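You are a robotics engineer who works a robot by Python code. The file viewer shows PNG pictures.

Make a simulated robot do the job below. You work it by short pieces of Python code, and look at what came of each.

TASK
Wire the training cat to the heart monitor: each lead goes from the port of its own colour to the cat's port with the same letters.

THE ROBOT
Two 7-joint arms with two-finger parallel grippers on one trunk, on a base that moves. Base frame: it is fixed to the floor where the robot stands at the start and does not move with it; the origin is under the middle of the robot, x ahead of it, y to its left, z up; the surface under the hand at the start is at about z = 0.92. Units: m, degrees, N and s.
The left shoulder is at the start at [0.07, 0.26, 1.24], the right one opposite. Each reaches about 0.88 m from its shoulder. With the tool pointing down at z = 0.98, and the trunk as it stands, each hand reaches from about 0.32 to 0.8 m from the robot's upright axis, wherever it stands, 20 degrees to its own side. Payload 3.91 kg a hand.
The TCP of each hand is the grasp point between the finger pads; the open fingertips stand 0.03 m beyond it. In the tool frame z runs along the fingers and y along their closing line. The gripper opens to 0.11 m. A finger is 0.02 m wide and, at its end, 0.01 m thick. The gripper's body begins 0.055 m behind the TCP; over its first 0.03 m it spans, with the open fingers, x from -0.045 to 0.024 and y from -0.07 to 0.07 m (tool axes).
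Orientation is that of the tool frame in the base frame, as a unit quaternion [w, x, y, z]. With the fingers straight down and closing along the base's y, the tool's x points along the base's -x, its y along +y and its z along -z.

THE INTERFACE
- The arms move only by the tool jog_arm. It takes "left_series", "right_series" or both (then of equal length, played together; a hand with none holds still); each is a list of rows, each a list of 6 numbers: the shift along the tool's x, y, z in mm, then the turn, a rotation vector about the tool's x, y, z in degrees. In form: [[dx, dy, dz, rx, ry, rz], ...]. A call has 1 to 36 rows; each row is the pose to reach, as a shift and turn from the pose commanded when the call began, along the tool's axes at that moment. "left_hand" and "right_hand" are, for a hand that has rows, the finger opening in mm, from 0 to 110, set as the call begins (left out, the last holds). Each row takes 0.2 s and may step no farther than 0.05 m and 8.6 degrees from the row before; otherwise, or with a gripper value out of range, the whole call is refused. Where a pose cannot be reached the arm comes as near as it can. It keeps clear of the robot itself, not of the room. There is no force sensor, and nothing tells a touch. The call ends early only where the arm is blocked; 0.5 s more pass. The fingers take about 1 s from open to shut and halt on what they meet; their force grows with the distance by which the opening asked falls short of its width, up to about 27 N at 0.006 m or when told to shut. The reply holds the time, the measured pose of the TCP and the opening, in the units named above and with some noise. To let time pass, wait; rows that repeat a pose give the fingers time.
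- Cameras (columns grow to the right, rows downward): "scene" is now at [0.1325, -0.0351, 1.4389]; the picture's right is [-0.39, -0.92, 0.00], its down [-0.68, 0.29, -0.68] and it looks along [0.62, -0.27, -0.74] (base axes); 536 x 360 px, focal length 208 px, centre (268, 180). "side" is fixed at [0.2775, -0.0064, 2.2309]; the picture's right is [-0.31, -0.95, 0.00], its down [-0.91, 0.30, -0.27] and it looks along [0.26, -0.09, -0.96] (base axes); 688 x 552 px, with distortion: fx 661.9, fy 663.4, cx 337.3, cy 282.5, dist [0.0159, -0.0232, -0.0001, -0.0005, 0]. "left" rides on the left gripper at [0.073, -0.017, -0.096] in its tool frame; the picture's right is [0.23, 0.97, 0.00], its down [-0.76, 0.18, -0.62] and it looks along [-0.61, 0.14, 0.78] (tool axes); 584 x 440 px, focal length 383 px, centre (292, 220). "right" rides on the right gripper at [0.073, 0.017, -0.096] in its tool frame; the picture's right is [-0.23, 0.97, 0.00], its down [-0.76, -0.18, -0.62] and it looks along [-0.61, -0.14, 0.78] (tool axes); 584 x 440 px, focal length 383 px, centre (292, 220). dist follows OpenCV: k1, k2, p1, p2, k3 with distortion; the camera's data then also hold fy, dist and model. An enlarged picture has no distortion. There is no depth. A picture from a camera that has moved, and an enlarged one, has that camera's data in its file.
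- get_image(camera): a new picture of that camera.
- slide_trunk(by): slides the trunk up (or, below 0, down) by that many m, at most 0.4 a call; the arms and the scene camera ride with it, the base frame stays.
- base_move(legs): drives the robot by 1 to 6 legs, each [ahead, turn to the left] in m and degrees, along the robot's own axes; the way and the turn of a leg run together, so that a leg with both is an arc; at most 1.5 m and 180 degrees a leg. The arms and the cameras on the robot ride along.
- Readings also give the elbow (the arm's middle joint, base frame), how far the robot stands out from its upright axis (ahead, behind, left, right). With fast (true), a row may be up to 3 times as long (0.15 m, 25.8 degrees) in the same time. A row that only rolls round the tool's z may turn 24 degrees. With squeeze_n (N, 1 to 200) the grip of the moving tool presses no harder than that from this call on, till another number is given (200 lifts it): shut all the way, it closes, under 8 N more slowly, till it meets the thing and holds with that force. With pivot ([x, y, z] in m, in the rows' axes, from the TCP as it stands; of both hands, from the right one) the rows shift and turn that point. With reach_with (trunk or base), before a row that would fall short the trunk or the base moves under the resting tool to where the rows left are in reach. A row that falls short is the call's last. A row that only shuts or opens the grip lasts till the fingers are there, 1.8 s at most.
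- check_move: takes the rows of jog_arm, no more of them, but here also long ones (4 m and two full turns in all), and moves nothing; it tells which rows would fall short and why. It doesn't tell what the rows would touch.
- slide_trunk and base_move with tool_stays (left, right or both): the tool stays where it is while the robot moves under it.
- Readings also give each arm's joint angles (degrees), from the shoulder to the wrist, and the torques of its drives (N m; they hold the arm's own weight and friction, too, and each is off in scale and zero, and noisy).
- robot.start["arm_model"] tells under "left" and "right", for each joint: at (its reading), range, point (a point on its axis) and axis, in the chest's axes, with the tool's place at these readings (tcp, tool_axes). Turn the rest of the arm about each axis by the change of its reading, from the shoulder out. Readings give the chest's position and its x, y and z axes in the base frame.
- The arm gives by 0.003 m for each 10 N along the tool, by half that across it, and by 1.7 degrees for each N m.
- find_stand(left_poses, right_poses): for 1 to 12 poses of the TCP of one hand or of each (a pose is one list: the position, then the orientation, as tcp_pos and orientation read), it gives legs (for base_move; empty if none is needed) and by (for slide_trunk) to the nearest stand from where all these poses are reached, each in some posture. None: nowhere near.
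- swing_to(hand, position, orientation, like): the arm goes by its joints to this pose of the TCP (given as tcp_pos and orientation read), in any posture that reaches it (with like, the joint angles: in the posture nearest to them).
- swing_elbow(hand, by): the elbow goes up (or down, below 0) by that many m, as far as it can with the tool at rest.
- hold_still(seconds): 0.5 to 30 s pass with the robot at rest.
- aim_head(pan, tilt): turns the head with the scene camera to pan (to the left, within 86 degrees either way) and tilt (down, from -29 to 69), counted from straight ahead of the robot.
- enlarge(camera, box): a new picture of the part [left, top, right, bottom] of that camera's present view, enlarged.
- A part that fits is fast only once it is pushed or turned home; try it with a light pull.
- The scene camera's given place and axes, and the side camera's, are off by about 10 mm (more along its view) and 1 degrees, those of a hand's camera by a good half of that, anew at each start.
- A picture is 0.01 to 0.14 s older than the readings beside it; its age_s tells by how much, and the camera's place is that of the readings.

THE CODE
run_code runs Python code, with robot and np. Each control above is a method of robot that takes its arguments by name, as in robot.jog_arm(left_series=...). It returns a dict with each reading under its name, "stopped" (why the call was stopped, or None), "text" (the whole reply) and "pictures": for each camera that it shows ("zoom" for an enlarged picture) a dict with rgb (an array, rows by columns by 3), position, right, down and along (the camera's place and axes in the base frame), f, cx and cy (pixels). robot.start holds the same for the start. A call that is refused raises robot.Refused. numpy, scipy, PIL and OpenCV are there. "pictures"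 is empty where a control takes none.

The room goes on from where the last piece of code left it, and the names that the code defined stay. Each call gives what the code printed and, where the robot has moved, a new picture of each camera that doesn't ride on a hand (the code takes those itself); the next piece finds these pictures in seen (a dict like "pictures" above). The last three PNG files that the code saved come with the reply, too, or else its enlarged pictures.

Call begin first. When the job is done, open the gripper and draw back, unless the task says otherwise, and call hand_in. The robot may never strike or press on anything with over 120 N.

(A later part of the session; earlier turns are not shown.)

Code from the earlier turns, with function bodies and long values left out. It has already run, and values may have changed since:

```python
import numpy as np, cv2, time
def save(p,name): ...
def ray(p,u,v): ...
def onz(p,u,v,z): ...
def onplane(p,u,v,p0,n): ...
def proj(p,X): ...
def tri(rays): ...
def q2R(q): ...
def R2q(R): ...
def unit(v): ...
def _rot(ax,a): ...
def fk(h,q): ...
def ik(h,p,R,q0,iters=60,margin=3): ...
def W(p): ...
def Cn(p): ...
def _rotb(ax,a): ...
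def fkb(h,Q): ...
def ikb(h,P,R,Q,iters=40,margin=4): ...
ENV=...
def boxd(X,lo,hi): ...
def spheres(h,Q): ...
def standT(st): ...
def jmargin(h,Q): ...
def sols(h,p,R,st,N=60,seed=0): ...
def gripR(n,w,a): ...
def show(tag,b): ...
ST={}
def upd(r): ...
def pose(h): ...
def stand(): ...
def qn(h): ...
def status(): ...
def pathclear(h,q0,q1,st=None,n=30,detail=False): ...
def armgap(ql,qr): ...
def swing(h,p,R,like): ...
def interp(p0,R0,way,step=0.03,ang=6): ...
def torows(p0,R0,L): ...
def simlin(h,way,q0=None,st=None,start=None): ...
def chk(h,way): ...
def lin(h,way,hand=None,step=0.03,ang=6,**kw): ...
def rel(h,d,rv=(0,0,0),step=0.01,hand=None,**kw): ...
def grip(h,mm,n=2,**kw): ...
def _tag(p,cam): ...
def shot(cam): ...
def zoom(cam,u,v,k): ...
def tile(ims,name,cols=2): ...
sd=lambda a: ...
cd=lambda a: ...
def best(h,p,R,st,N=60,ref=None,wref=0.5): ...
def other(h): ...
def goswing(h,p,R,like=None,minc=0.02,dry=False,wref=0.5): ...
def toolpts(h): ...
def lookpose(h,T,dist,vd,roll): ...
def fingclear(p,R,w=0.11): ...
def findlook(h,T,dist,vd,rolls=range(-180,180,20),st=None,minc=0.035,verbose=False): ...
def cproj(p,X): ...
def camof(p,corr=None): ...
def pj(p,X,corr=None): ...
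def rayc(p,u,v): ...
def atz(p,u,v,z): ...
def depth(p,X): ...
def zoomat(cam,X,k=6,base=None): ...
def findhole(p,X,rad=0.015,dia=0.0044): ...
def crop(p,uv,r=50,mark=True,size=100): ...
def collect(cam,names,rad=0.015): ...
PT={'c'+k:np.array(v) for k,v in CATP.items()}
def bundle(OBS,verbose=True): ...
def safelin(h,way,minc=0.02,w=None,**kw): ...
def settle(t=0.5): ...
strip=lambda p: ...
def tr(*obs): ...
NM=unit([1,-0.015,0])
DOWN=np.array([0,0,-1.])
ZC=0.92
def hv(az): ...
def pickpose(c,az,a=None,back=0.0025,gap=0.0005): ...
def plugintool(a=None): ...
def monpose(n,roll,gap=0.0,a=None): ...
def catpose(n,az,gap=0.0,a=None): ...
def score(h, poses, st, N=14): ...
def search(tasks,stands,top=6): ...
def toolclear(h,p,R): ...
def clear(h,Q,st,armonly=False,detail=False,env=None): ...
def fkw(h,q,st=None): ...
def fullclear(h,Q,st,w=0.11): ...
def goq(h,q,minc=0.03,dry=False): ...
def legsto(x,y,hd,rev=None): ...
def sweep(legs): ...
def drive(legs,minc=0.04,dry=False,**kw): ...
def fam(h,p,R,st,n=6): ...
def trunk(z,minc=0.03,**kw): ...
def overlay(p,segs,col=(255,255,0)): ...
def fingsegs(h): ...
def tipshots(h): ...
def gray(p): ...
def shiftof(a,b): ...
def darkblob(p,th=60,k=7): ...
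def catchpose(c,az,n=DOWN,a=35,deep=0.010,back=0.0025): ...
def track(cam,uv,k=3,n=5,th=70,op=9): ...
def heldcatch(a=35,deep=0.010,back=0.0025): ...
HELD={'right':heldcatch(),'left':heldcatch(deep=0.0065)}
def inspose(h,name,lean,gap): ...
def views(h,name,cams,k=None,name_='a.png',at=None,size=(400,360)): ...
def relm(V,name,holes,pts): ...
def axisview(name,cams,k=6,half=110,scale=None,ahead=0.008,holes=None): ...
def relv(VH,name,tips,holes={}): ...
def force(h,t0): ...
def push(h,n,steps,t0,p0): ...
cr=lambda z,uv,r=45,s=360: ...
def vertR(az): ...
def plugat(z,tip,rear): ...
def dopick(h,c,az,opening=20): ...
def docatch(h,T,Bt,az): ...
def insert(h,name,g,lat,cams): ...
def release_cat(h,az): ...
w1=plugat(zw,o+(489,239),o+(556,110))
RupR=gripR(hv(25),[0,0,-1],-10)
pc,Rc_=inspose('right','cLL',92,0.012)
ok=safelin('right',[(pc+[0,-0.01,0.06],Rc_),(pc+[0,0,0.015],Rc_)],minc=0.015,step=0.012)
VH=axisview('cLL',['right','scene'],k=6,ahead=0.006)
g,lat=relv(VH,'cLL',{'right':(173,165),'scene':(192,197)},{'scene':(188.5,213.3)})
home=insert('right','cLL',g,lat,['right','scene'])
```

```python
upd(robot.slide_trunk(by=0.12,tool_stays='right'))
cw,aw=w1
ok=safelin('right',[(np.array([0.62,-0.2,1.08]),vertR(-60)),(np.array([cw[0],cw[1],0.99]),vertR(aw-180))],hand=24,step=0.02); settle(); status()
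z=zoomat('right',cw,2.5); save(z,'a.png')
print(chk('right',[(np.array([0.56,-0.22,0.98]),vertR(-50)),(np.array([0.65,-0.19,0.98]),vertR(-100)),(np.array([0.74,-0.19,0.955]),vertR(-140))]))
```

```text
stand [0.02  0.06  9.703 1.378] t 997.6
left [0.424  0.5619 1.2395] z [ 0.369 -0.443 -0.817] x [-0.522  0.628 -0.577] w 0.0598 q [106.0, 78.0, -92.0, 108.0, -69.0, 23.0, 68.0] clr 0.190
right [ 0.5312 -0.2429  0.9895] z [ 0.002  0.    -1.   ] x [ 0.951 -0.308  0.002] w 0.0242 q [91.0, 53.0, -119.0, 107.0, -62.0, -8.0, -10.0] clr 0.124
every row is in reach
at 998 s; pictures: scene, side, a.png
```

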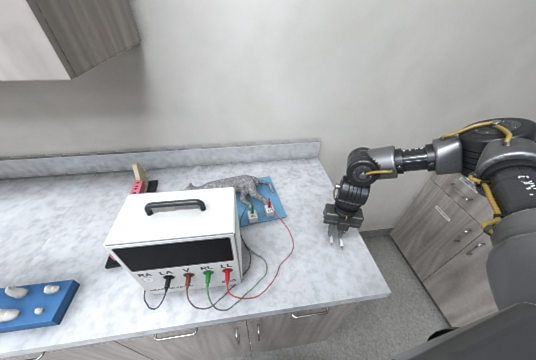

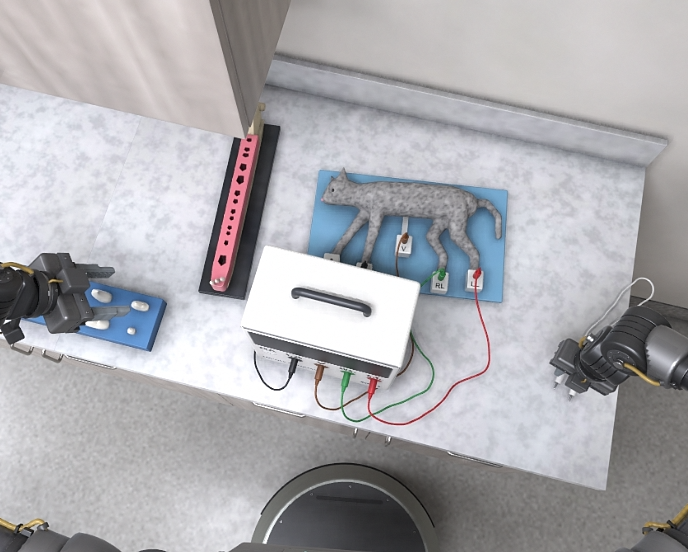

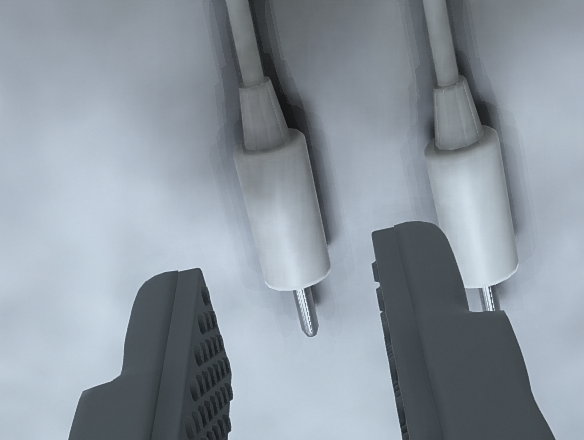

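```python
cw,aw=plugat(z,(311,336),(270,147)); print(cw,aw)
pg=np.array([cw[0],cw[1],ZC+0.0315])
lin('right',[(pg+[0,0,0.012],vertR(aw-180))],hand=22,step=0.01); settle(); rel('right',pg-pose('right')[0],step=0.004); settle(); print(pose('right')[0]-pg)
grip('right',0,n=3); print(ST['right_gripper_width']); z0=pose('right')[0][2]
lin('right',[(pg+[0,0,0.03],vertR(aw-180)),(np.array([0.56,-0.21,0.985]),vertR(-50)),(np.array([0.66,-0.19,0.98]),vertR(-100)),(np.array([0.76,-0.19,0.965]),vertR(-140))],step=0.012); settle()
rel('right',[0,0,z0-pose('right')[0][2]],step=0.003); settle(); print(pose('right')[0][2]-z0)
grip('right',20,n=4); rel('right',[0,0,0.08],step=0.015); settle(1.0); status()
z=zoomat('right',[0.76,-0.19,0.9265],1.5); b=zoomat('scene',[0.68,-0.24,0.9265],3); tile([z,b],'a.png')
```

```text
[ 0.5331 -0.2428  0.9265] 161.4665197919277
[-0.0012  0.0013 -0.0007]
0.0117
OFF right 0.0035 0.1 time: 1008.2
left_tcp_pos: [0.6577, 0.2522, 1.2391]
left_orientation: [0.228, 0.626, 0.719, -0.198]
left_gripper_width: 0.0598
left_joint angles: [105.8, 77.9, -92.5, 107.9, -68.8, 23.1, 68.2]
left_joint torques: [11.9, -4.37, 7.3, -1.76, 0.81, 0.3, -0.06]
left_elbow: [0.4468, 0.5489, 1.4081]
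right_tcp_pos: [0.5435, -0.5606, 0.9638]
right_orientation: [0.0, -0.07, 0.998, 0.001]
right_gripper_width
0.0131
stand [0.021 0.061 9.703 1.382] t 1013.4
left [0.4241 0.5623 1.2393] z [ 0.37  -0.441 -0.818] x [-0.524  0.627 -0.576] w 0.0598 q [106.0, 78.0, -92.0, 108.0, -69.0, 23.0, 68.0] clr 0.189
right [ 0.7595 -0.1886  1.0449] z [ 0.     0.003 -1.   ] x [-0.766 -0.643 -0.002] w 0.0197 q [89.0, 14.0, -134.0, 28.0, -65.0, 37.0, 83.0] clr 0.129
at 1013 s; pictures: scene, side, a.png
```

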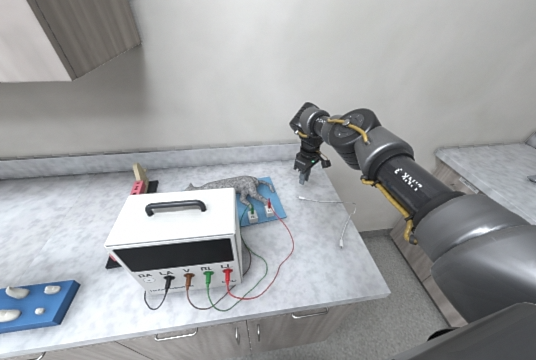

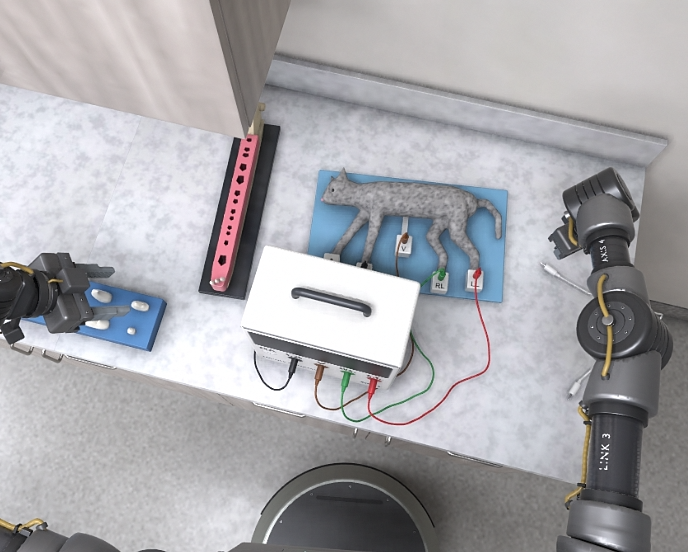

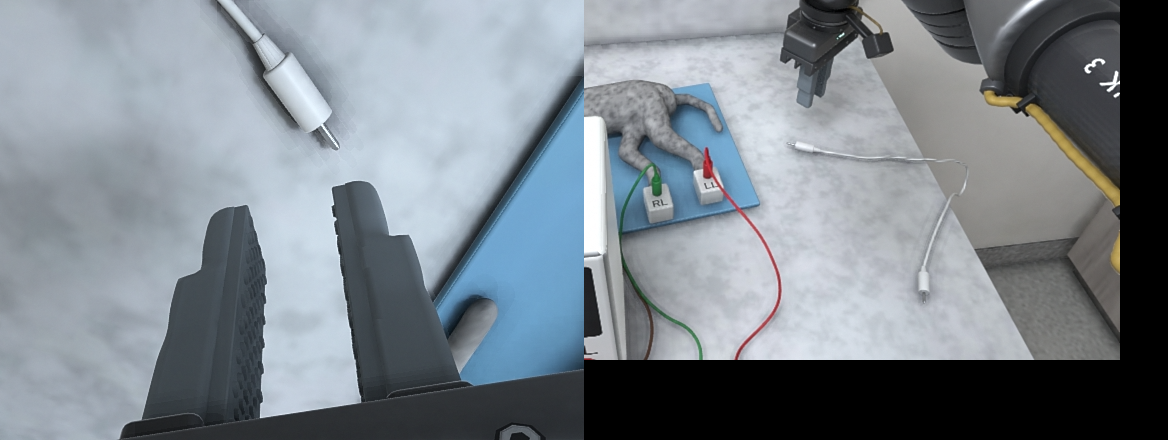

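```python
cw,aw=plugat(z,(338,150),(277,64)); print(cw,aw)
pk,Rk=pickpose(cw,aw)
for zt in (1.25,1.32): show(zt,best('right',pk,Rk,stand()[:3]+(zt,)))
ok=safelin('right',[(np.array([0.66,-0.22,1.07]),vertR(-90)),(np.array([0.66,-0.24,1.07]),vertR(0))],step=0.02)
upd(robot.slide_trunk(by=-0.09,tool_stays='right'))
ok=ok and safelin('right',[(np.array([0.71,-0.23,1.04]),gripR(hv(45),[0,0,-1],60)),(pk+[0,0,0.035],Rk)],hand=24,step=0.02); settle(); status()
print(chk('right',[(pk,Rk)]))
z=zoomat('right',cw,3); save(z,'a.png')
```

```text
[ 0.752  -0.1911  0.9265] 64.29015074102882
1.25 ([62, 53, -65, 64, -46, 25, -134], 'arm 0.058 jm 38 all 0.033')
1.32 ([55, 46, -60, 52, -48, 27, -145], 'arm 0.058 jm 27 all 0.033')
OFF right 0.003 0.3 time: 1018.6
left_tcp_pos: [0.6576, 0.2523, 1.2394]
left_orientation: [0.228, 0.626, 0.719, -0.198]
left_gripper_width: 0.0598
left_joint angles: [107.0, 77.7, -93.0, 107.8, -69.2, 23.5, 68.4]
left_joint torques: [11.49, -5.63, 7.22, -1.62, 0.97, 0.25, -0.11]
left_elbow: [0.4476, 0.5524, 1.4063]
right_tcp_pos: [0.4297, -0.5531, 1.069]
right_orientation: [0.0, 0.961, -0.276, -0.003]
right_gripper_w
stand [0.019 0.061 9.703 1.29 ] t 1024.5
left [0.4234 0.5632 1.1477] z [ 0.37  -0.441 -0.818] x [-0.524  0.627 -0.576] w 0.0598 q [106.0, 78.0, -92.0, 108.0, -69.0, 23.0, 68.0] clr 0.169
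right [ 0.7438 -0.2111  0.9814] z [ 0.35   0.74  -0.575] x [0.251 0.517 0.818] w 0.0235 q [84.0, 54.0, -116.0, 69.0, -8.0, 34.0, -107.0] clr 0.070
every row is in reach
at 1025 s; pictures: scene, side, a.png
```

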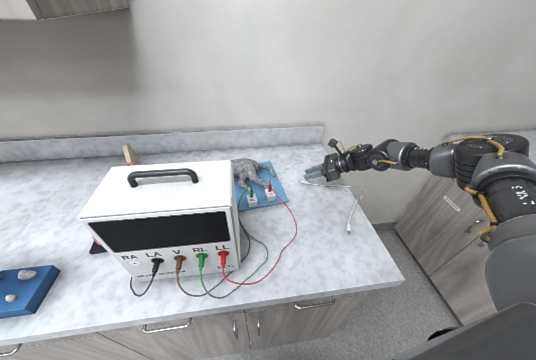

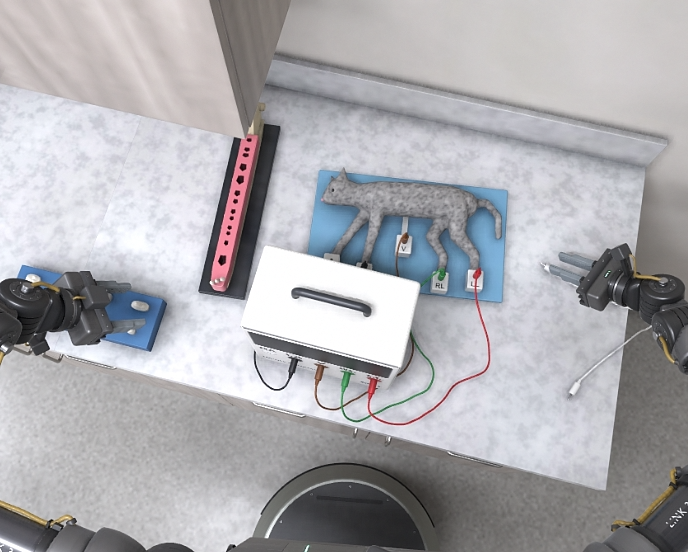

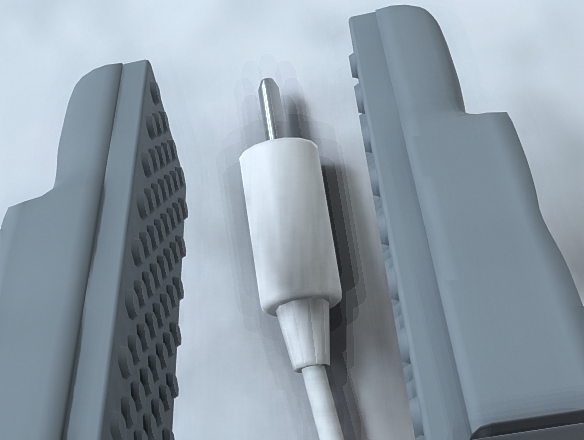

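```python
c_,a_=plugat(z,(266,78),(301,298)); print(c_,a_)
zwh=dopick('right',c_,a_); HELD['right']=heldcatch(deep=0.0068)
if ST['right_gripper_width']>0.009:
    safelin('right',[(np.array([0.72,-0.21,1.12]),gripR(hv(50),[0,0,-1],25))],step=0.015)
    upd(robot.swing_elbow(hand='right',by=-0.1))
    ok=safelin('right',[(np.array([0.66,-0.21,1.25]),RupR)],step=0.012); upd(robot.swing_elbow(hand='right',by=-0.06)); print(qn('right'))
    trunk(1.42,minc=0.02); upd(robot.aim_head(pan=-35,tilt=35)); status()
```

```text
[ 0.7515 -0.1911  0.9265] 64.81289661032412
err [-0.1  0.7 -4.3]
corner z 0.9217 F [-1.4 -0.6 -2. ]
w 0.0114
[  18.2   59.8  -10.9  125.1   -3.9  -26.1 -115.3]
trunk {'left': (0.105, 'fingers'), 'right': (0.157, 'counter')}
stand [0.02  0.061 9.703 1.418] t 1044.4
left [0.4239 0.5628 1.2832] z [ 0.371 -0.443 -0.816] x [-0.523  0.626 -0.578] w 0.0598 q [107.0, 78.0, -92.0, 108.0, -70.0, 24.0, 68.0] clr 0.171
right [ 0.6584 -0.2109  1.3866] z [0.894 0.415 0.168] x [-0.152 -0.071  0.986] w 0.0115 q [18.0, 60.0, -10.0, 125.0, -5.0, -26.0, -115.0] clr 0.273
at 1045 s; pictures: scene, side, a.png
```

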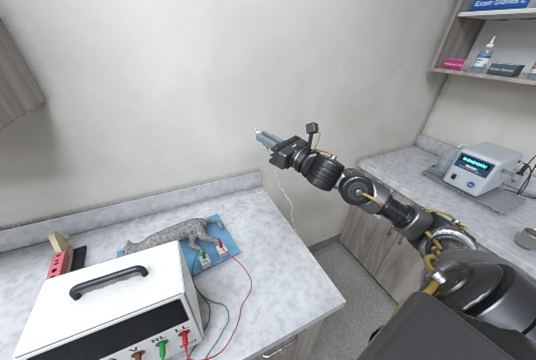

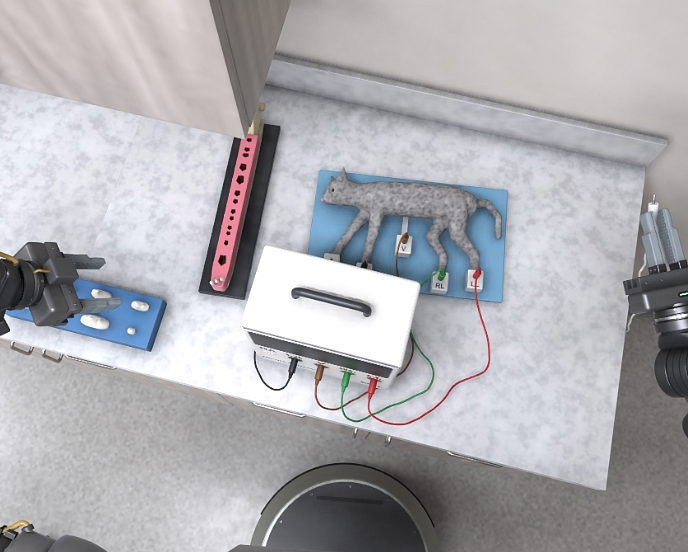

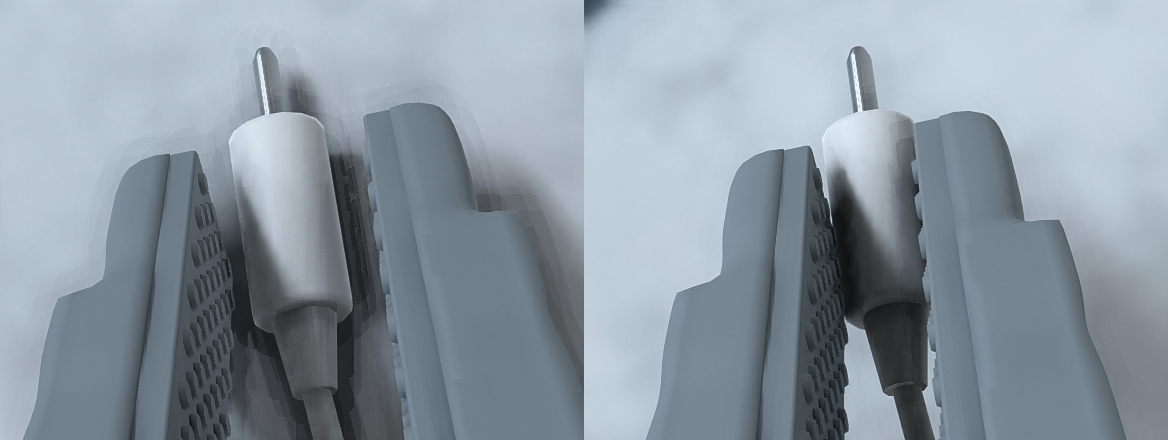

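```python
a=zoom('scene',295,215,3)
ok=safelin('right',[(np.array([0.62,-0.43,1.385]),gripR(hv(10),[0,0,-1],-10))],step=0.01); settle(2)
b=zoom('scene',330,220,2); tile([a,b],'a.png'); status()
```

```text
stand [0.02  0.06  9.703 1.423] t 1054.8
left [0.4236 0.5622 1.2841] z [ 0.369 -0.443 -0.817] x [-0.522  0.628 -0.577] w 0.0598 q [106.0, 78.0, -92.0, 108.0, -69.0, 23.0, 68.0] clr 0.171
right [ 0.619  -0.4293  1.385 ] z [0.97  0.166 0.177] x [-0.173 -0.036  0.984] w 0.0115 q [-29.0, 64.0, 38.0, 117.0, -2.0, -11.0, -110.0] clr 0.347
at 1055 s; pictures: scene, side, a.png
```

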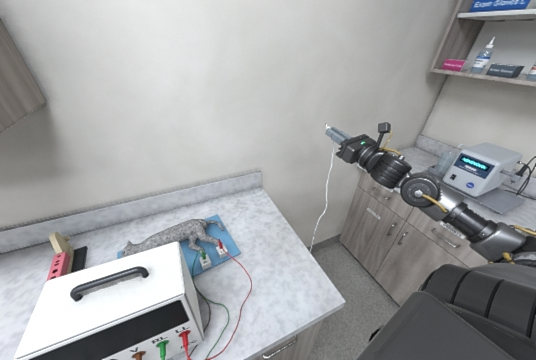

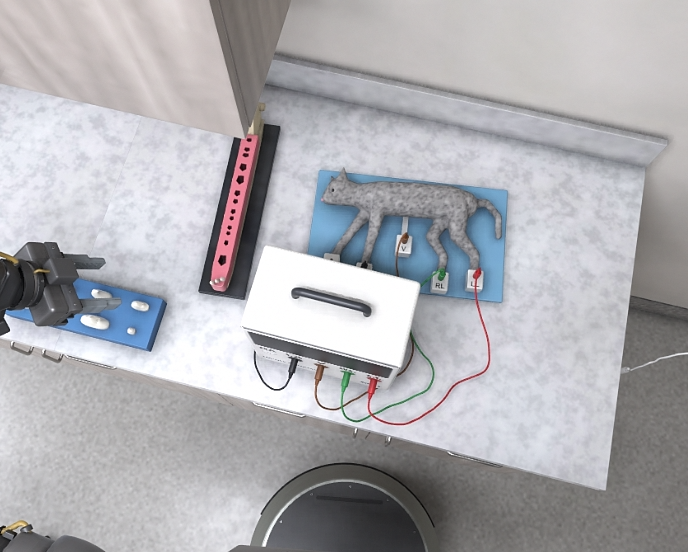

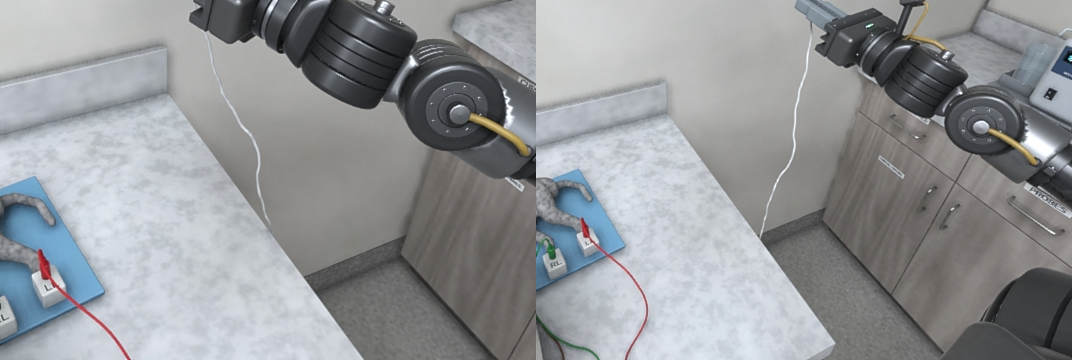

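```python
ok=drive([[-0.25,0]],minc=0.03)
p,R=pose('left'); ok=ok and safelin('left',[(np.array([0.12,0.45,1.2]),gripR(DOWN,hv(-50),35))])
print(min(fullclear('left',qn('left'),s_) for s_ in sweep([[0,-25]])))
upd(robot.base_move(legs=[[0,-25]],tool_stays='right')); upd(robot.swing_elbow(hand='right',by=-0.05)); print(qn('right'))
ok=safelin('right',[(np.array([0.37,-0.45,1.62]),gripR(hv(5),[0,0,-1],-10)),(np.array([0.29,-0.17,1.70]),gripR(hv(25),[0,0,-1],-10))],step=0.012)
upd(robot.aim_head(pan=0,tilt=40)); status(); print(ST['stands out'])
drive(legsto(-0.225,0.30,-5,rev=False),dry=True)
```

```text
drive [[-0.25, 0.0]] -> [-0.227  0.018  9.703  1.423] {'left': (0.171, 'cabhandle'), 'right': (0.305, 'counter2')}
 at [-0.228  0.018  9.71   1.422]
(0.084, 'fingers')
[  37.5   32.    -5.2   99.1  -30.1  -14.6 -130.7]
stand [ -0.229   0.018 -15.764   1.418] t 1081.0
left [0.2698 0.2583 1.1994] z [ 0.142 -0.556 -0.819] x [-0.206  0.793 -0.573] w 0.0598 q [94.0, 84.0, -94.0, 128.0, -55.0, 9.0, 78.0] clr 0.106
right [ 0.2898 -0.1703  1.7005] z [0.895 0.412 0.172] x [-0.156 -0.073  0.985] w 0.0115 q [95.0, 16.0, -27.0, 111.0, -70.0, -43.0, -68.0] clr 0.214
[0.585, 0.284, 0.703, 0.422]
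drive [[0.0, 104.907], [0.282, 0.0], [0.0, -94.143]] -> [-0.225  0.3   -5.     1.418] {'left': (0.106, 'monitor'), 'right': (0.206, 'handle')}
 not moved
at 1081 s; pictures: scene, side
```

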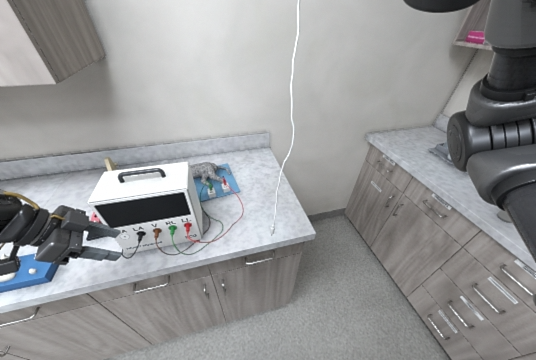

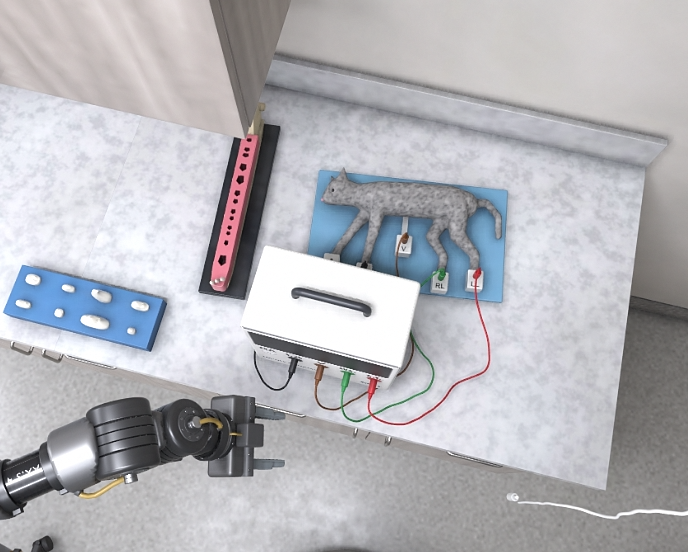

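```python
ok=safelin('right',[(np.array([0.28,-0.08,1.70]),gripR(hv(35),[0,0,-1],-10))],step=0.006)
pc,Rcatch=catchpose([0.272,-0.085,1.094],-85); show('catch',best('left',pc,Rcatch,stand()))
safelin('left',[(pc+[-0.02,0.2,0.05],Rcatch)],hand=60)
upd(robot.aim_head(pan=0,tilt=45)); settle(25); status()
b=zoomat('side',[0.272,-0.085,1.094],6); a=zoomat('scene',[0.272,-0.085,1.094],6); tile([a,b['rgb'][94:454]],'b.png')
```

```text
catch ([72, 30, -81, 110, -59, -18, 90], 'arm 0.124 jm 25 all 0.110')
OFF left 0.003 0.3 time: 1089.3
left_tcp_pos: [0.2829, -0.0244, 1.1671]
left_orientation: [0.157, 0.812, 0.5, -0.255]
left_gripper_width: 0.0598
left_joint angles: [86.0, 63.5, -94.5, 130.7, -50.0, -4.3, 84.6]
left_joint torques: [14.12, 0.89, 6.67, -0.1, 1.05, 0.2, -0.15]
left_elbow: [0.4283, 0.3326, 1.41]
right_tcp_pos: [0.1959, -0.2169, 1.7003]
right_orientation: [-0.022, 0.642, 0.018, 0.766]
right_gripper_width:
stand [ -0.229   0.019 -15.764   1.427] t 1115.7
left [0.2516 0.1291 1.1672] z [ 0.052 -0.573 -0.818] x [-0.075  0.815 -0.575] w 0.0598 q [86.0, 64.0, -94.0, 131.0, -50.0, -4.0, 84.0] clr 0.106
right [ 0.2811 -0.0788  1.701 ] z [0.806 0.565 0.175] x [-0.143 -0.1    0.985] w 0.0115 q [94.0, 8.0, -30.0, 110.0, -64.0, -42.0, -71.0] clr 0.183
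at 1116 s; pictures: scene, side, b.png
```

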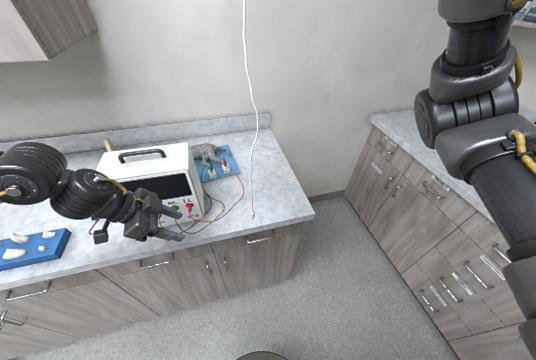

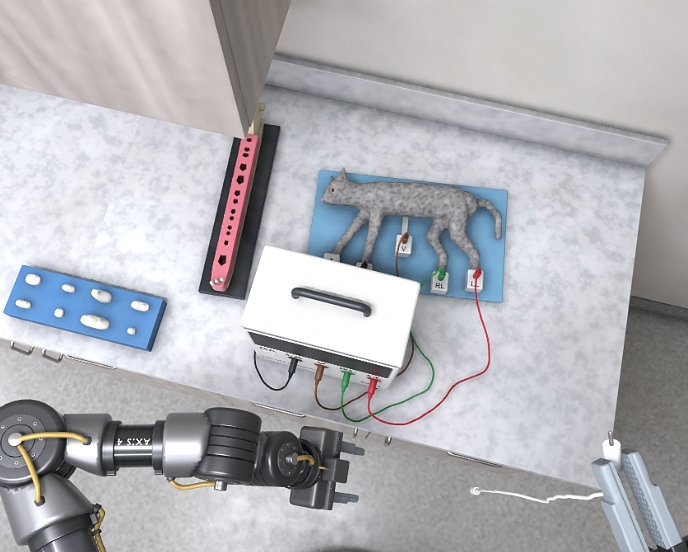

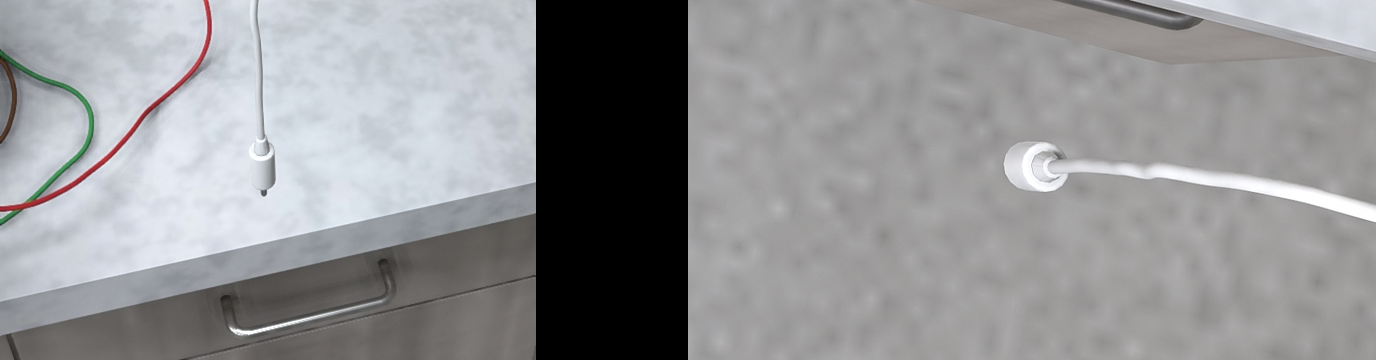

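```python
cB,e=tr((a,(262.5,166)),(b,(347.5,260.5))); print(cB,e)
pc,Rcatch=catchpose(cB,-85)
safelin('left',[(pc-0.035*hv(-85),Rcatch)],hand=50,step=0.02); settle()
a=zoomat('left',cB,3); b=zoomat('scene',cB,6); tile([a,b],'a.png')
```

```text
[ 0.2762 -0.084   1.0999] [0.0002 0.0002]
at 1119 s; pictures: scene, side, a.png
```

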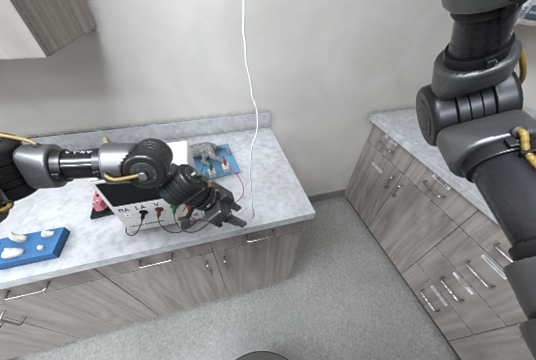

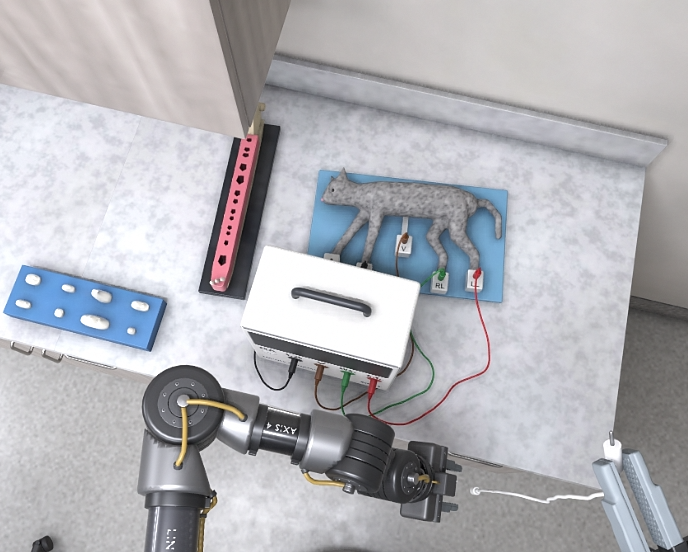

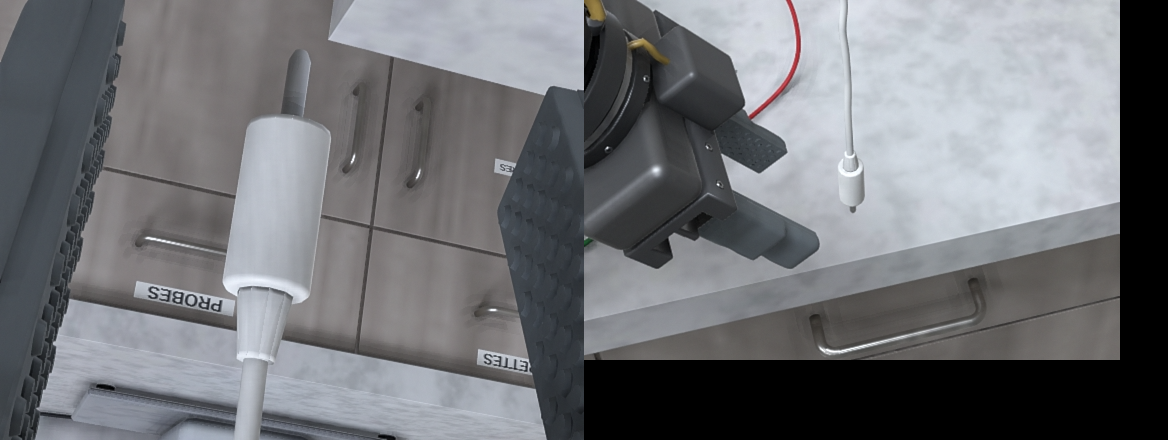

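```python
T,e1=tr((a,(301,50)),(b,(269,212))); Bt,e2=tr((a,(256,358)),(b,(266,153))); print(e1,e2)
docatch('left',T,Bt,-85); HELD['left']=heldcatch()
if ST['left_gripper_width']>0.009:
    ok=safelin('right',[(np.array([0.29,-0.2,1.45]),gripR(hv(20),[0,0,-1],10))],step=0.02)
    ok=ok and safelin('left',[(np.array([0.24,0.10,1.22]),gripR(DOWN,hv(-80),35))],step=0.02)
    ok=ok and safelin('right',[(np.array([0.27,-0.24,1.26]),gripR(hv(15),[0,0,-1],30))],step=0.02)
    status(); print(ST['stands out'])
    drive(legsto(-0.225,0.32,-8,rev=False),dry=True)
    st=(-0.225,0.32,-8,1.42)
    for ro in (25,35,50): show(ro,best('right',*inspose('right','mRA',ro,0.01),st))
```

```text
[0.0015 0.0015] [0.0016 0.0016]
n [-0.0103  0.0103 -0.9999] 0.0494
err [ 1.  -0.8 -1. ]
w 0.0115
OFF right 0.0035 0.5 time: 1131.4
left_tcp_pos: [0.2557, -0.0428, 1.2196]
left_orientation: [0.167, 0.792, 0.533, -0.248]
left_gripper_width: 0.0116
left_joint angles: [96.0, 58.5, -94.4, 136.9, -54.4, -5.8, 103.1]
left_joint torques: [14.09, -1.58, 6.43, -1.41, 0.99, -0.04, -0.1]
left_elbow: [0.432, 0.3013, 1.4455]
right_tcp_pos: [0.099, -0.3486, 1.2595]
right_orientation: [0.074, 0.855, -0.126, 0.498]
right_gripper_
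stand [ -0.228   0.016 -15.764   1.426] t 1131.4
left [0.2395 0.0992 1.2196] z [ 0.098 -0.562 -0.821] x [-0.141  0.809 -0.57 ] w 0.0116 q [96.0, 58.0, -94.0, 137.0, -54.0, -6.0, 103.0] clr 0.136
right [ 0.2687 -0.2432  1.2595] z [ 0.84   0.228 -0.493] x [0.476 0.13  0.87 ] w 0.0115 q [68.0, 38.0, -61.0, 130.0, -66.0, -50.0, -56.0] clr 0.266
[0.585, 0.284, 0.633, 0.548]
drive [[0.0, 105.279], [0.304, 0.0], [0.0, -97.515]] -> [-0.225  0.32  -8.     1.426] {'left': (0.136, 'monitor'), 'right': (0.061, 'monitor')}
 not moved
25 ([42, 7, -78, 88, 14, -57, -101], 'arm 0.119 jm 30 all 0.073')
35 ([31, 6, -62, 89, 11, -48, -108], 'arm 0.119 jm 29 all 0.074')
50 ([32, 10, -65, 88, 9, -36, -90], 'arm 0.119 jm 33 all 0.074')
at 1131 s; pictures: scene, side, a.png
```

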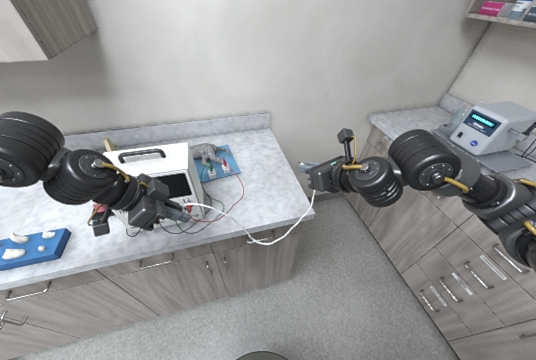

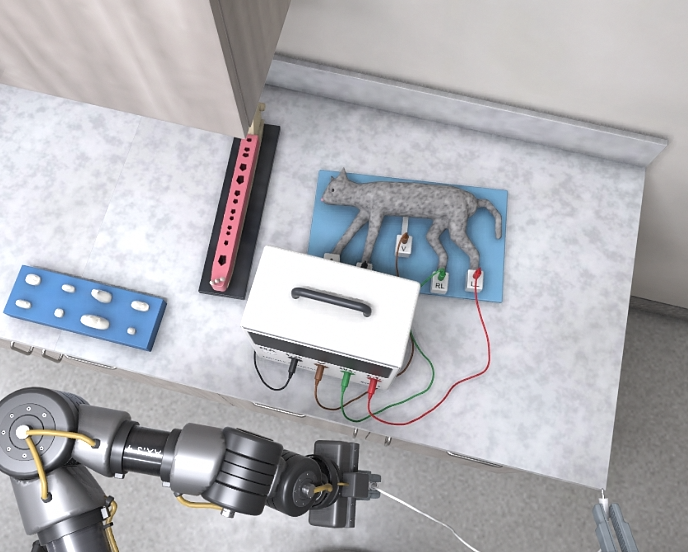

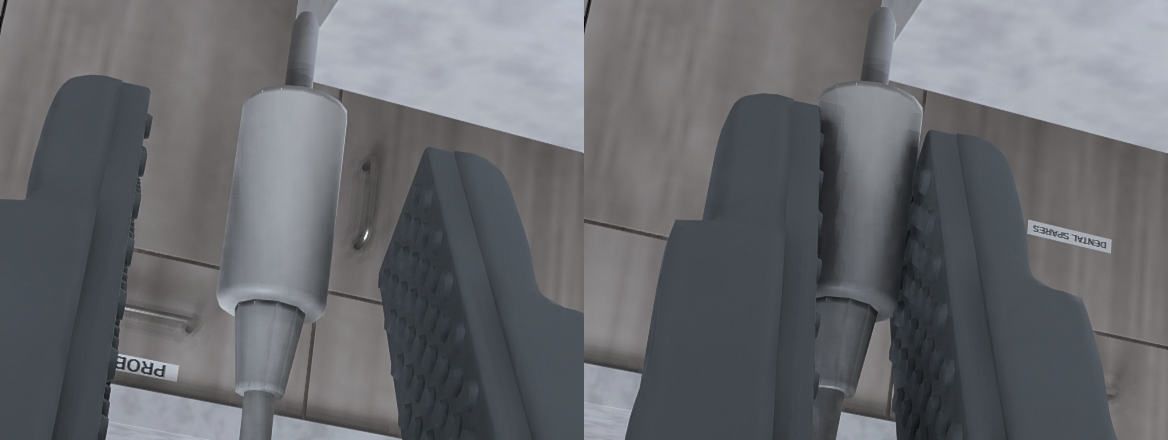

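```python
ok=drive(legsto(-0.225,0.32,-8,rev=False),minc=0.04); status()
upd(robot.aim_head(pan=5,tilt=47))
p1,R1=inspose('right','mRA',33,0.08); p2,R2=inspose('right','mRA',33,0.012)
ok=ok and safelin('right',[(np.array([0.29,0.2,1.2]),R1)],step=0.02)
ok=ok and safelin('left',[(np.array([0.29,0.57,1.2]),gripR(DOWN,hv(-75),35))],step=0.02)
ok=ok and safelin('right',[(p1+[0,0,0.06],R1),(p1,R1)],step=0.02)
if ok:
    safelin('right',[(p2,R2)],minc=0.012,step=0.01); settle()
    VH=axisview('mRA',['right','side','scene'],k=5,ahead=0.012)
status()
```

```text
drive [[0.0, 105.279], [0.304, 0.0], [0.0, -97.515]] -> [-0.225  0.32  -8.     1.426] {'left': (0.136, 'monitor'), 'right': (0.061, 'monitor')}
 at [-0.234  0.327 -6.418  1.425]
stand [-0.234  0.327 -6.418  1.425] t 1142.2
left [0.213  0.4846 1.2206] z [ 0.185 -0.539 -0.822] x [-0.273  0.775 -0.57 ] w 0.0116 q [96.0, 58.0, -94.0, 137.0, -55.0, -6.0, 103.0] clr 0.241
right [0.2986 0.1507 1.2597] z [ 0.791  0.356 -0.498] x [0.451 0.212 0.867] w 0.0115 q [68.0, 37.0, -61.0, 130.0, -67.0, -50.0, -55.0] clr 0.167
OFF left 0.0033 0.3 time: 1147.4
left_tcp_pos: [0.5486, 0.3265, 1.2001]
left_orientation: [0.177, 0.767, 0.568, -0.24]
left_gripper_width: 0.0116
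left_joint angles: [92.3, 65.2, -94.2, 115.4, -54.2, 10.3, 74.8]
left_joint torques: [14.59, -1.39, 7.43, -0.92, 0.99, 0.18, -0.01]
left_elbow: [0.5437, 0.7035, 1.4324]
right_tcp_pos: [0.3507, 0.0169, 1.1999]
right_orientation: [-0.116, 0.779, -0.367, 0.495]
right_gripper_w
{'right': [175.7, 59.5], 'side': [227.6, 67.5], 'scene': [196.2, 143.9]}
stand [-0.234  0.326 -6.369  1.426] t 1153.5
left [0.2921 0.5675 1.2002] z [ 0.147 -0.55  -0.822] x [-0.214  0.794 -0.569] w 0.0116 q [92.0, 65.0, -94.0, 115.0, -54.0, 10.0, 75.0] clr 0.227
right [0.3686 0.3074 1.0413] z [ 0.826  0.304 -0.474] x [ 0.563 -0.452  0.692] w 0.0115 q [56.0, 13.0, -98.0, 89.0, 12.0, -53.0, -70.0] clr 0.075
at 1154 s; pictures: scene, side, a.png
```

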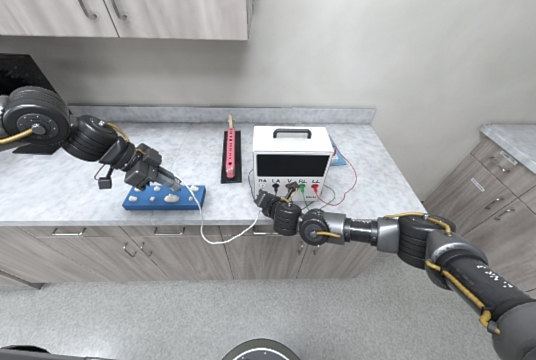

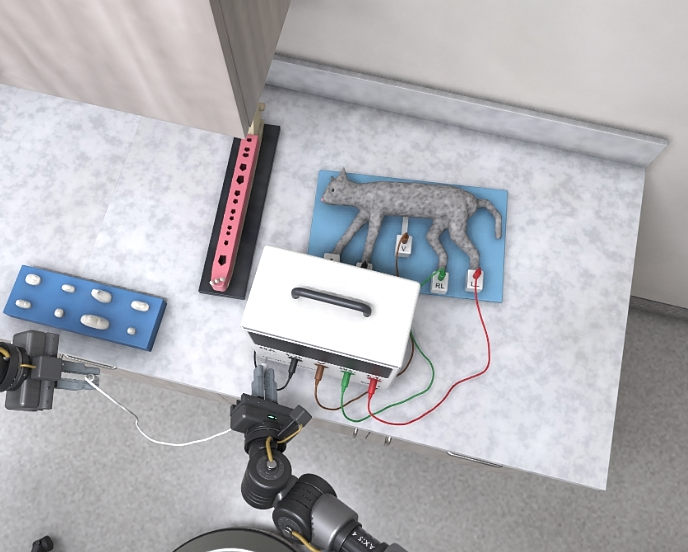

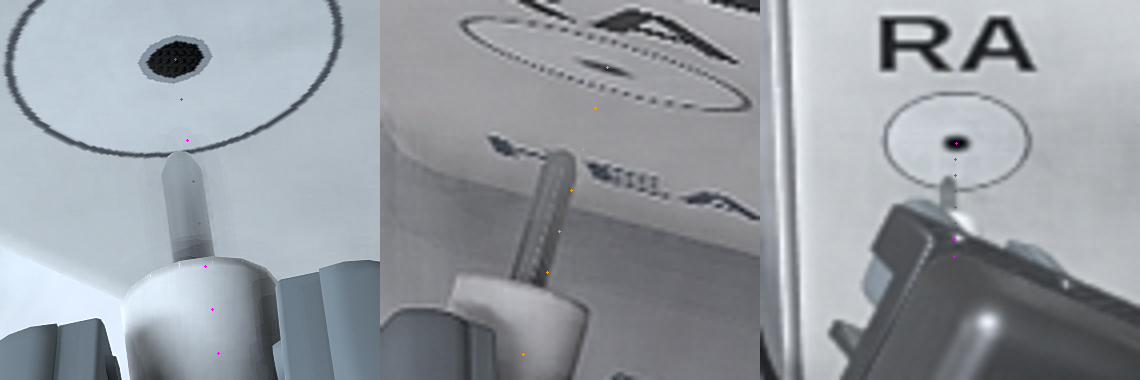

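```python
g,lat=relv(VH,'mRA',{'right':(179,154),'side':(184,152),'scene':(188,177)},{'side':(225,67.5)})
rel('right',NM*(g-0.003)-lat,step=0.003); settle()
VH=axisview('mRA',['right','side','scene'],k=5,ahead=0.006)
```

```text
gap 8.4 lat [ 0.02  1.37 -0.33] [0.02, 0.23, 0.27]
{'right': [203.2, 122.2], 'side': [209.2, 127.9], 'scene': [190.5, 166.2]}
at 1155 s; pictures: scene, side, a.png
```

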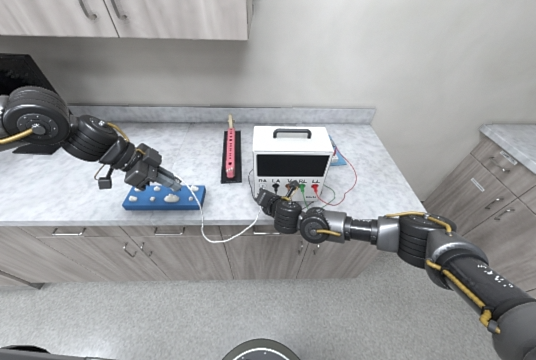

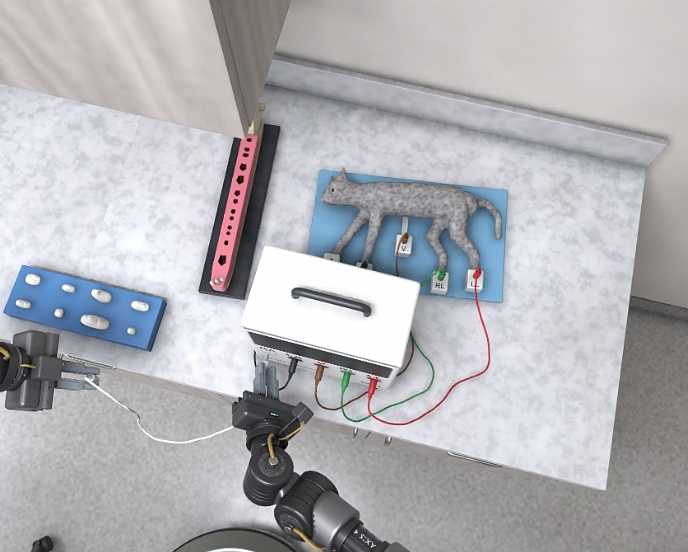

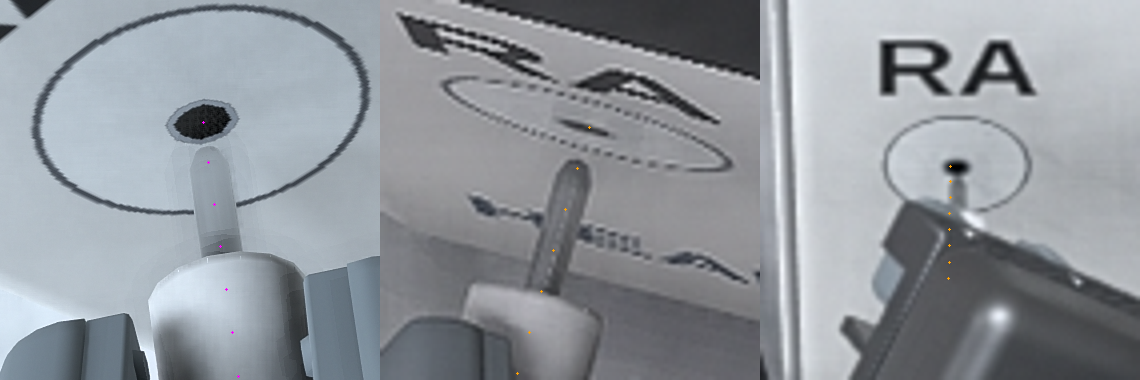

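```python
g,lat=relv(VH,'mRA',{'right':(207,149),'side':(199,161),'scene':(198,178)},{'side':(206,128),'scene':(197,167)})
home=insert('right','mRA',g,lat,['right','side']); print(home)
if home:
    grip('right',28,n=4); p,R=pose('right')
    rel('right',-R[:,2]*0.02+[0,-0.005,0.012],step=0.006)
    rel('right',[-0.04,-0.04,0.09],step=0.02)
    rel('right',[-0.02,-0.1,0.03],step=0.025); settle(); save(zoomat('scene',PT['mLA']-NM*0.03,3.5),'b.png')
```

```text
gap 3.1 lat [-0.01 -0.41  0.52] [0.02, 0.17, 0.21]
cmd 3.0 depth 3.6 F [ 2.6  2.  -1.1] 0.0115
cmd 7.0 depth 7.6 F [3.  1.2 0.1] 0.0115
cmd 11.0 depth 9.3 F [ 7.1  3.6 -0.6] 0.0115
cmd 13.0 depth 9.6 F [10.  3. -1.] 0.0115
cmd 15.0 depth 10.2 F [12.1  3.2 -1.3] 0.0115
cmd 17.0 depth 15.4 F [10.   3.6 -2.7] 0.0115
cmd 19.0 depth 14.9 F [10.9  3.6 -2.8] 0.0115
cmd 21.0 depth 15.0 F [14.2  3.7 -1. ] 0.0115
cmd 23.0 depth 15.2 F [18.3  4.2 -0.9] 0.0115
{'right': [183.4, 146.2], 'side': [200.4, 151.1]}
pull depth 14.9 F [-5.3 -0.9 -0.1]
neutral F [ 0.1 -2.2  2.4]
True
at 1178 s; pictures: scene, side, a.png, b.png
```

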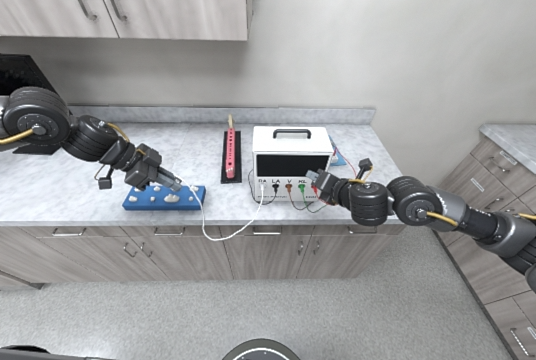

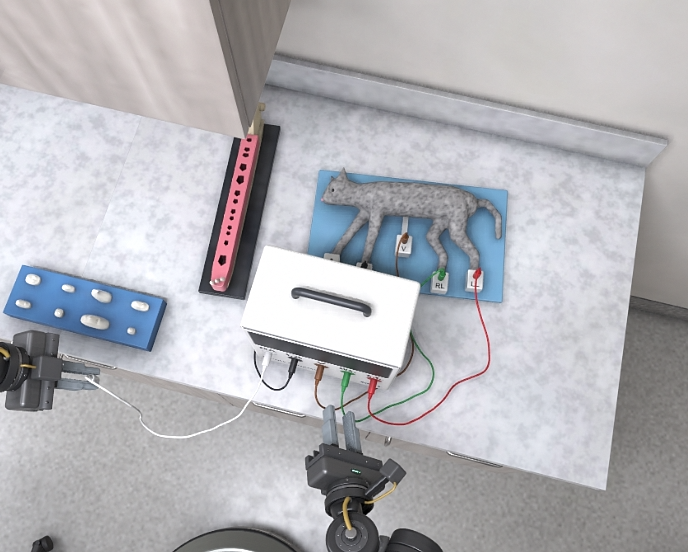

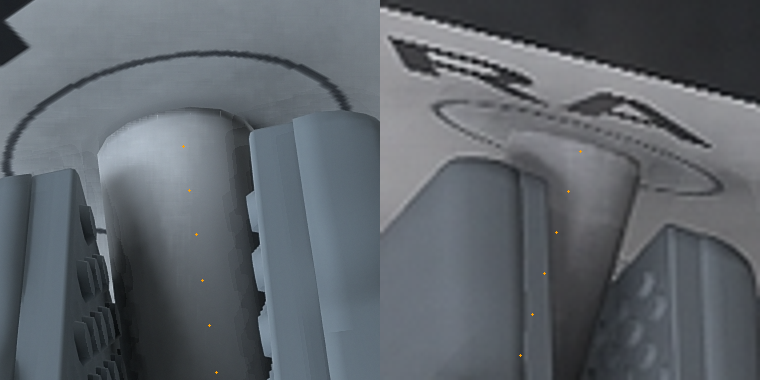

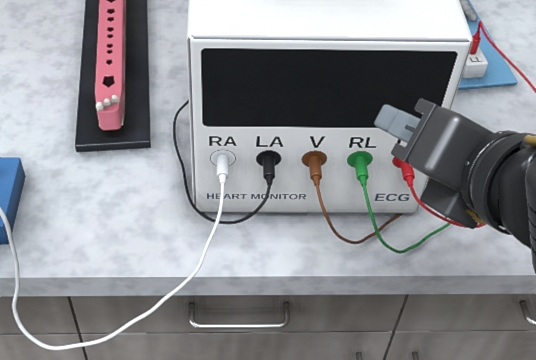

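```python
ENV['leadsR']=([0.58,-0.06,0.9],[0.745,0.135,1.04])
pc,Rc_=inspose('left','cRA',-118,0.012); print(toolclear('left',*inspose('left','cRA',-118,-0.013)))
for st in [(0.015,0.30,-12,1.385),(0.015,0.30,-22,1.385)]:
    show(st,best('left',pc,Rc_,st))
    for vd,d in [([0.2,1,-0.75],0.42),([0.1,1,-0.8],0.42),([0.0,1,-0.9],0.40)]:
        o=findlook('right',PT['cRA'],d,vd,st=st,minc=0.03)
        print('   ',vd,d,None if o is None else (o[1],o[2].round(3),o[4][0].round().tolist(),np.round(o[4][1:],3)))
status()
```

```text
{'monitor': 0.027, 'pink': 0.024, 'cat': 0.036}
(0.015, 0.3, -12, 1.385) ([81, 10, -108, 42, -56, 41, 25], 'arm 0.059 jm 28 all 0.027')
    [0.2, 1, -0.75] 0.42 (120, array([0.596, 0.024, 1.141]), [73.0, 36.0, -68.0, 96.0, -63.0, -14.0, -2.0], array([ 0.077, 20.565,  0.044]))
    [0.1, 1, -0.8] 0.42 (100, array([0.616, 0.024, 1.147]), [72.0, 38.0, -70.0, 93.0, -51.0, -9.0, -31.0], array([ 0.086, 32.632,  0.04 ]))
    [0.0, 1, -0.9] 0.4 (100, array([0.639, 0.049, 1.147]), [75.0, 32.0, -72.0, 85.0, -54.0, -6.0, -37.0], array([ 0.066, 29.65 ,  0.031]))
(0.015, 0.3, -22, 1.385) ([78, 31, -96, 63, -57, 28, 30], 'arm 0.070 jm 27 all 0.027')
    [0.2, 1, -0.75] 0.42 (120, array([0.596, 0.024, 1.141]), [75.0, 21.0, -69.0, 82.0, -64.0, -12.0, -10.0], array([ 0.077, 20.154,  0.044]))
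    [0.1, 1, -0.8] 0.42 (100, array([0.616, 0.024, 1.147]), [73.0, 22.0, -68.0, 79.0, -55.0, -7.0, -39.0], array([ 0.086, 28.747,  0.04 ]))
    [0.0, 1, -0.9] 0.4 (100, array([0.639, 0.049, 1.147]), [76.0, 15.0, -69.0, 69.0, -58.0, -4.0, -47.0], array([ 0.066, 25.9  ,  0.031]))
stand [-0.235  0.326 -6.373  1.427] t 1177.6
left [0.2917 0.5684 1.2003] z [ 0.149 -0.55  -0.821] x [-0.216  0.793 -0.57 ] w 0.0116 q [92.0, 65.0, -94.0, 115.0, -54.0, 10.0, 75.0] clr 0.227
right [0.3154 0.1536 1.1826] z [ 0.826  0.3   -0.478] x [ 0.564 -0.451  0.692] w 0.0276 q [59.0, 40.0, -74.0, 123.0, -28.0, -58.0, -48.0] clr 0.143
at 1178 s; pictures: none, as the robot has not moved
```

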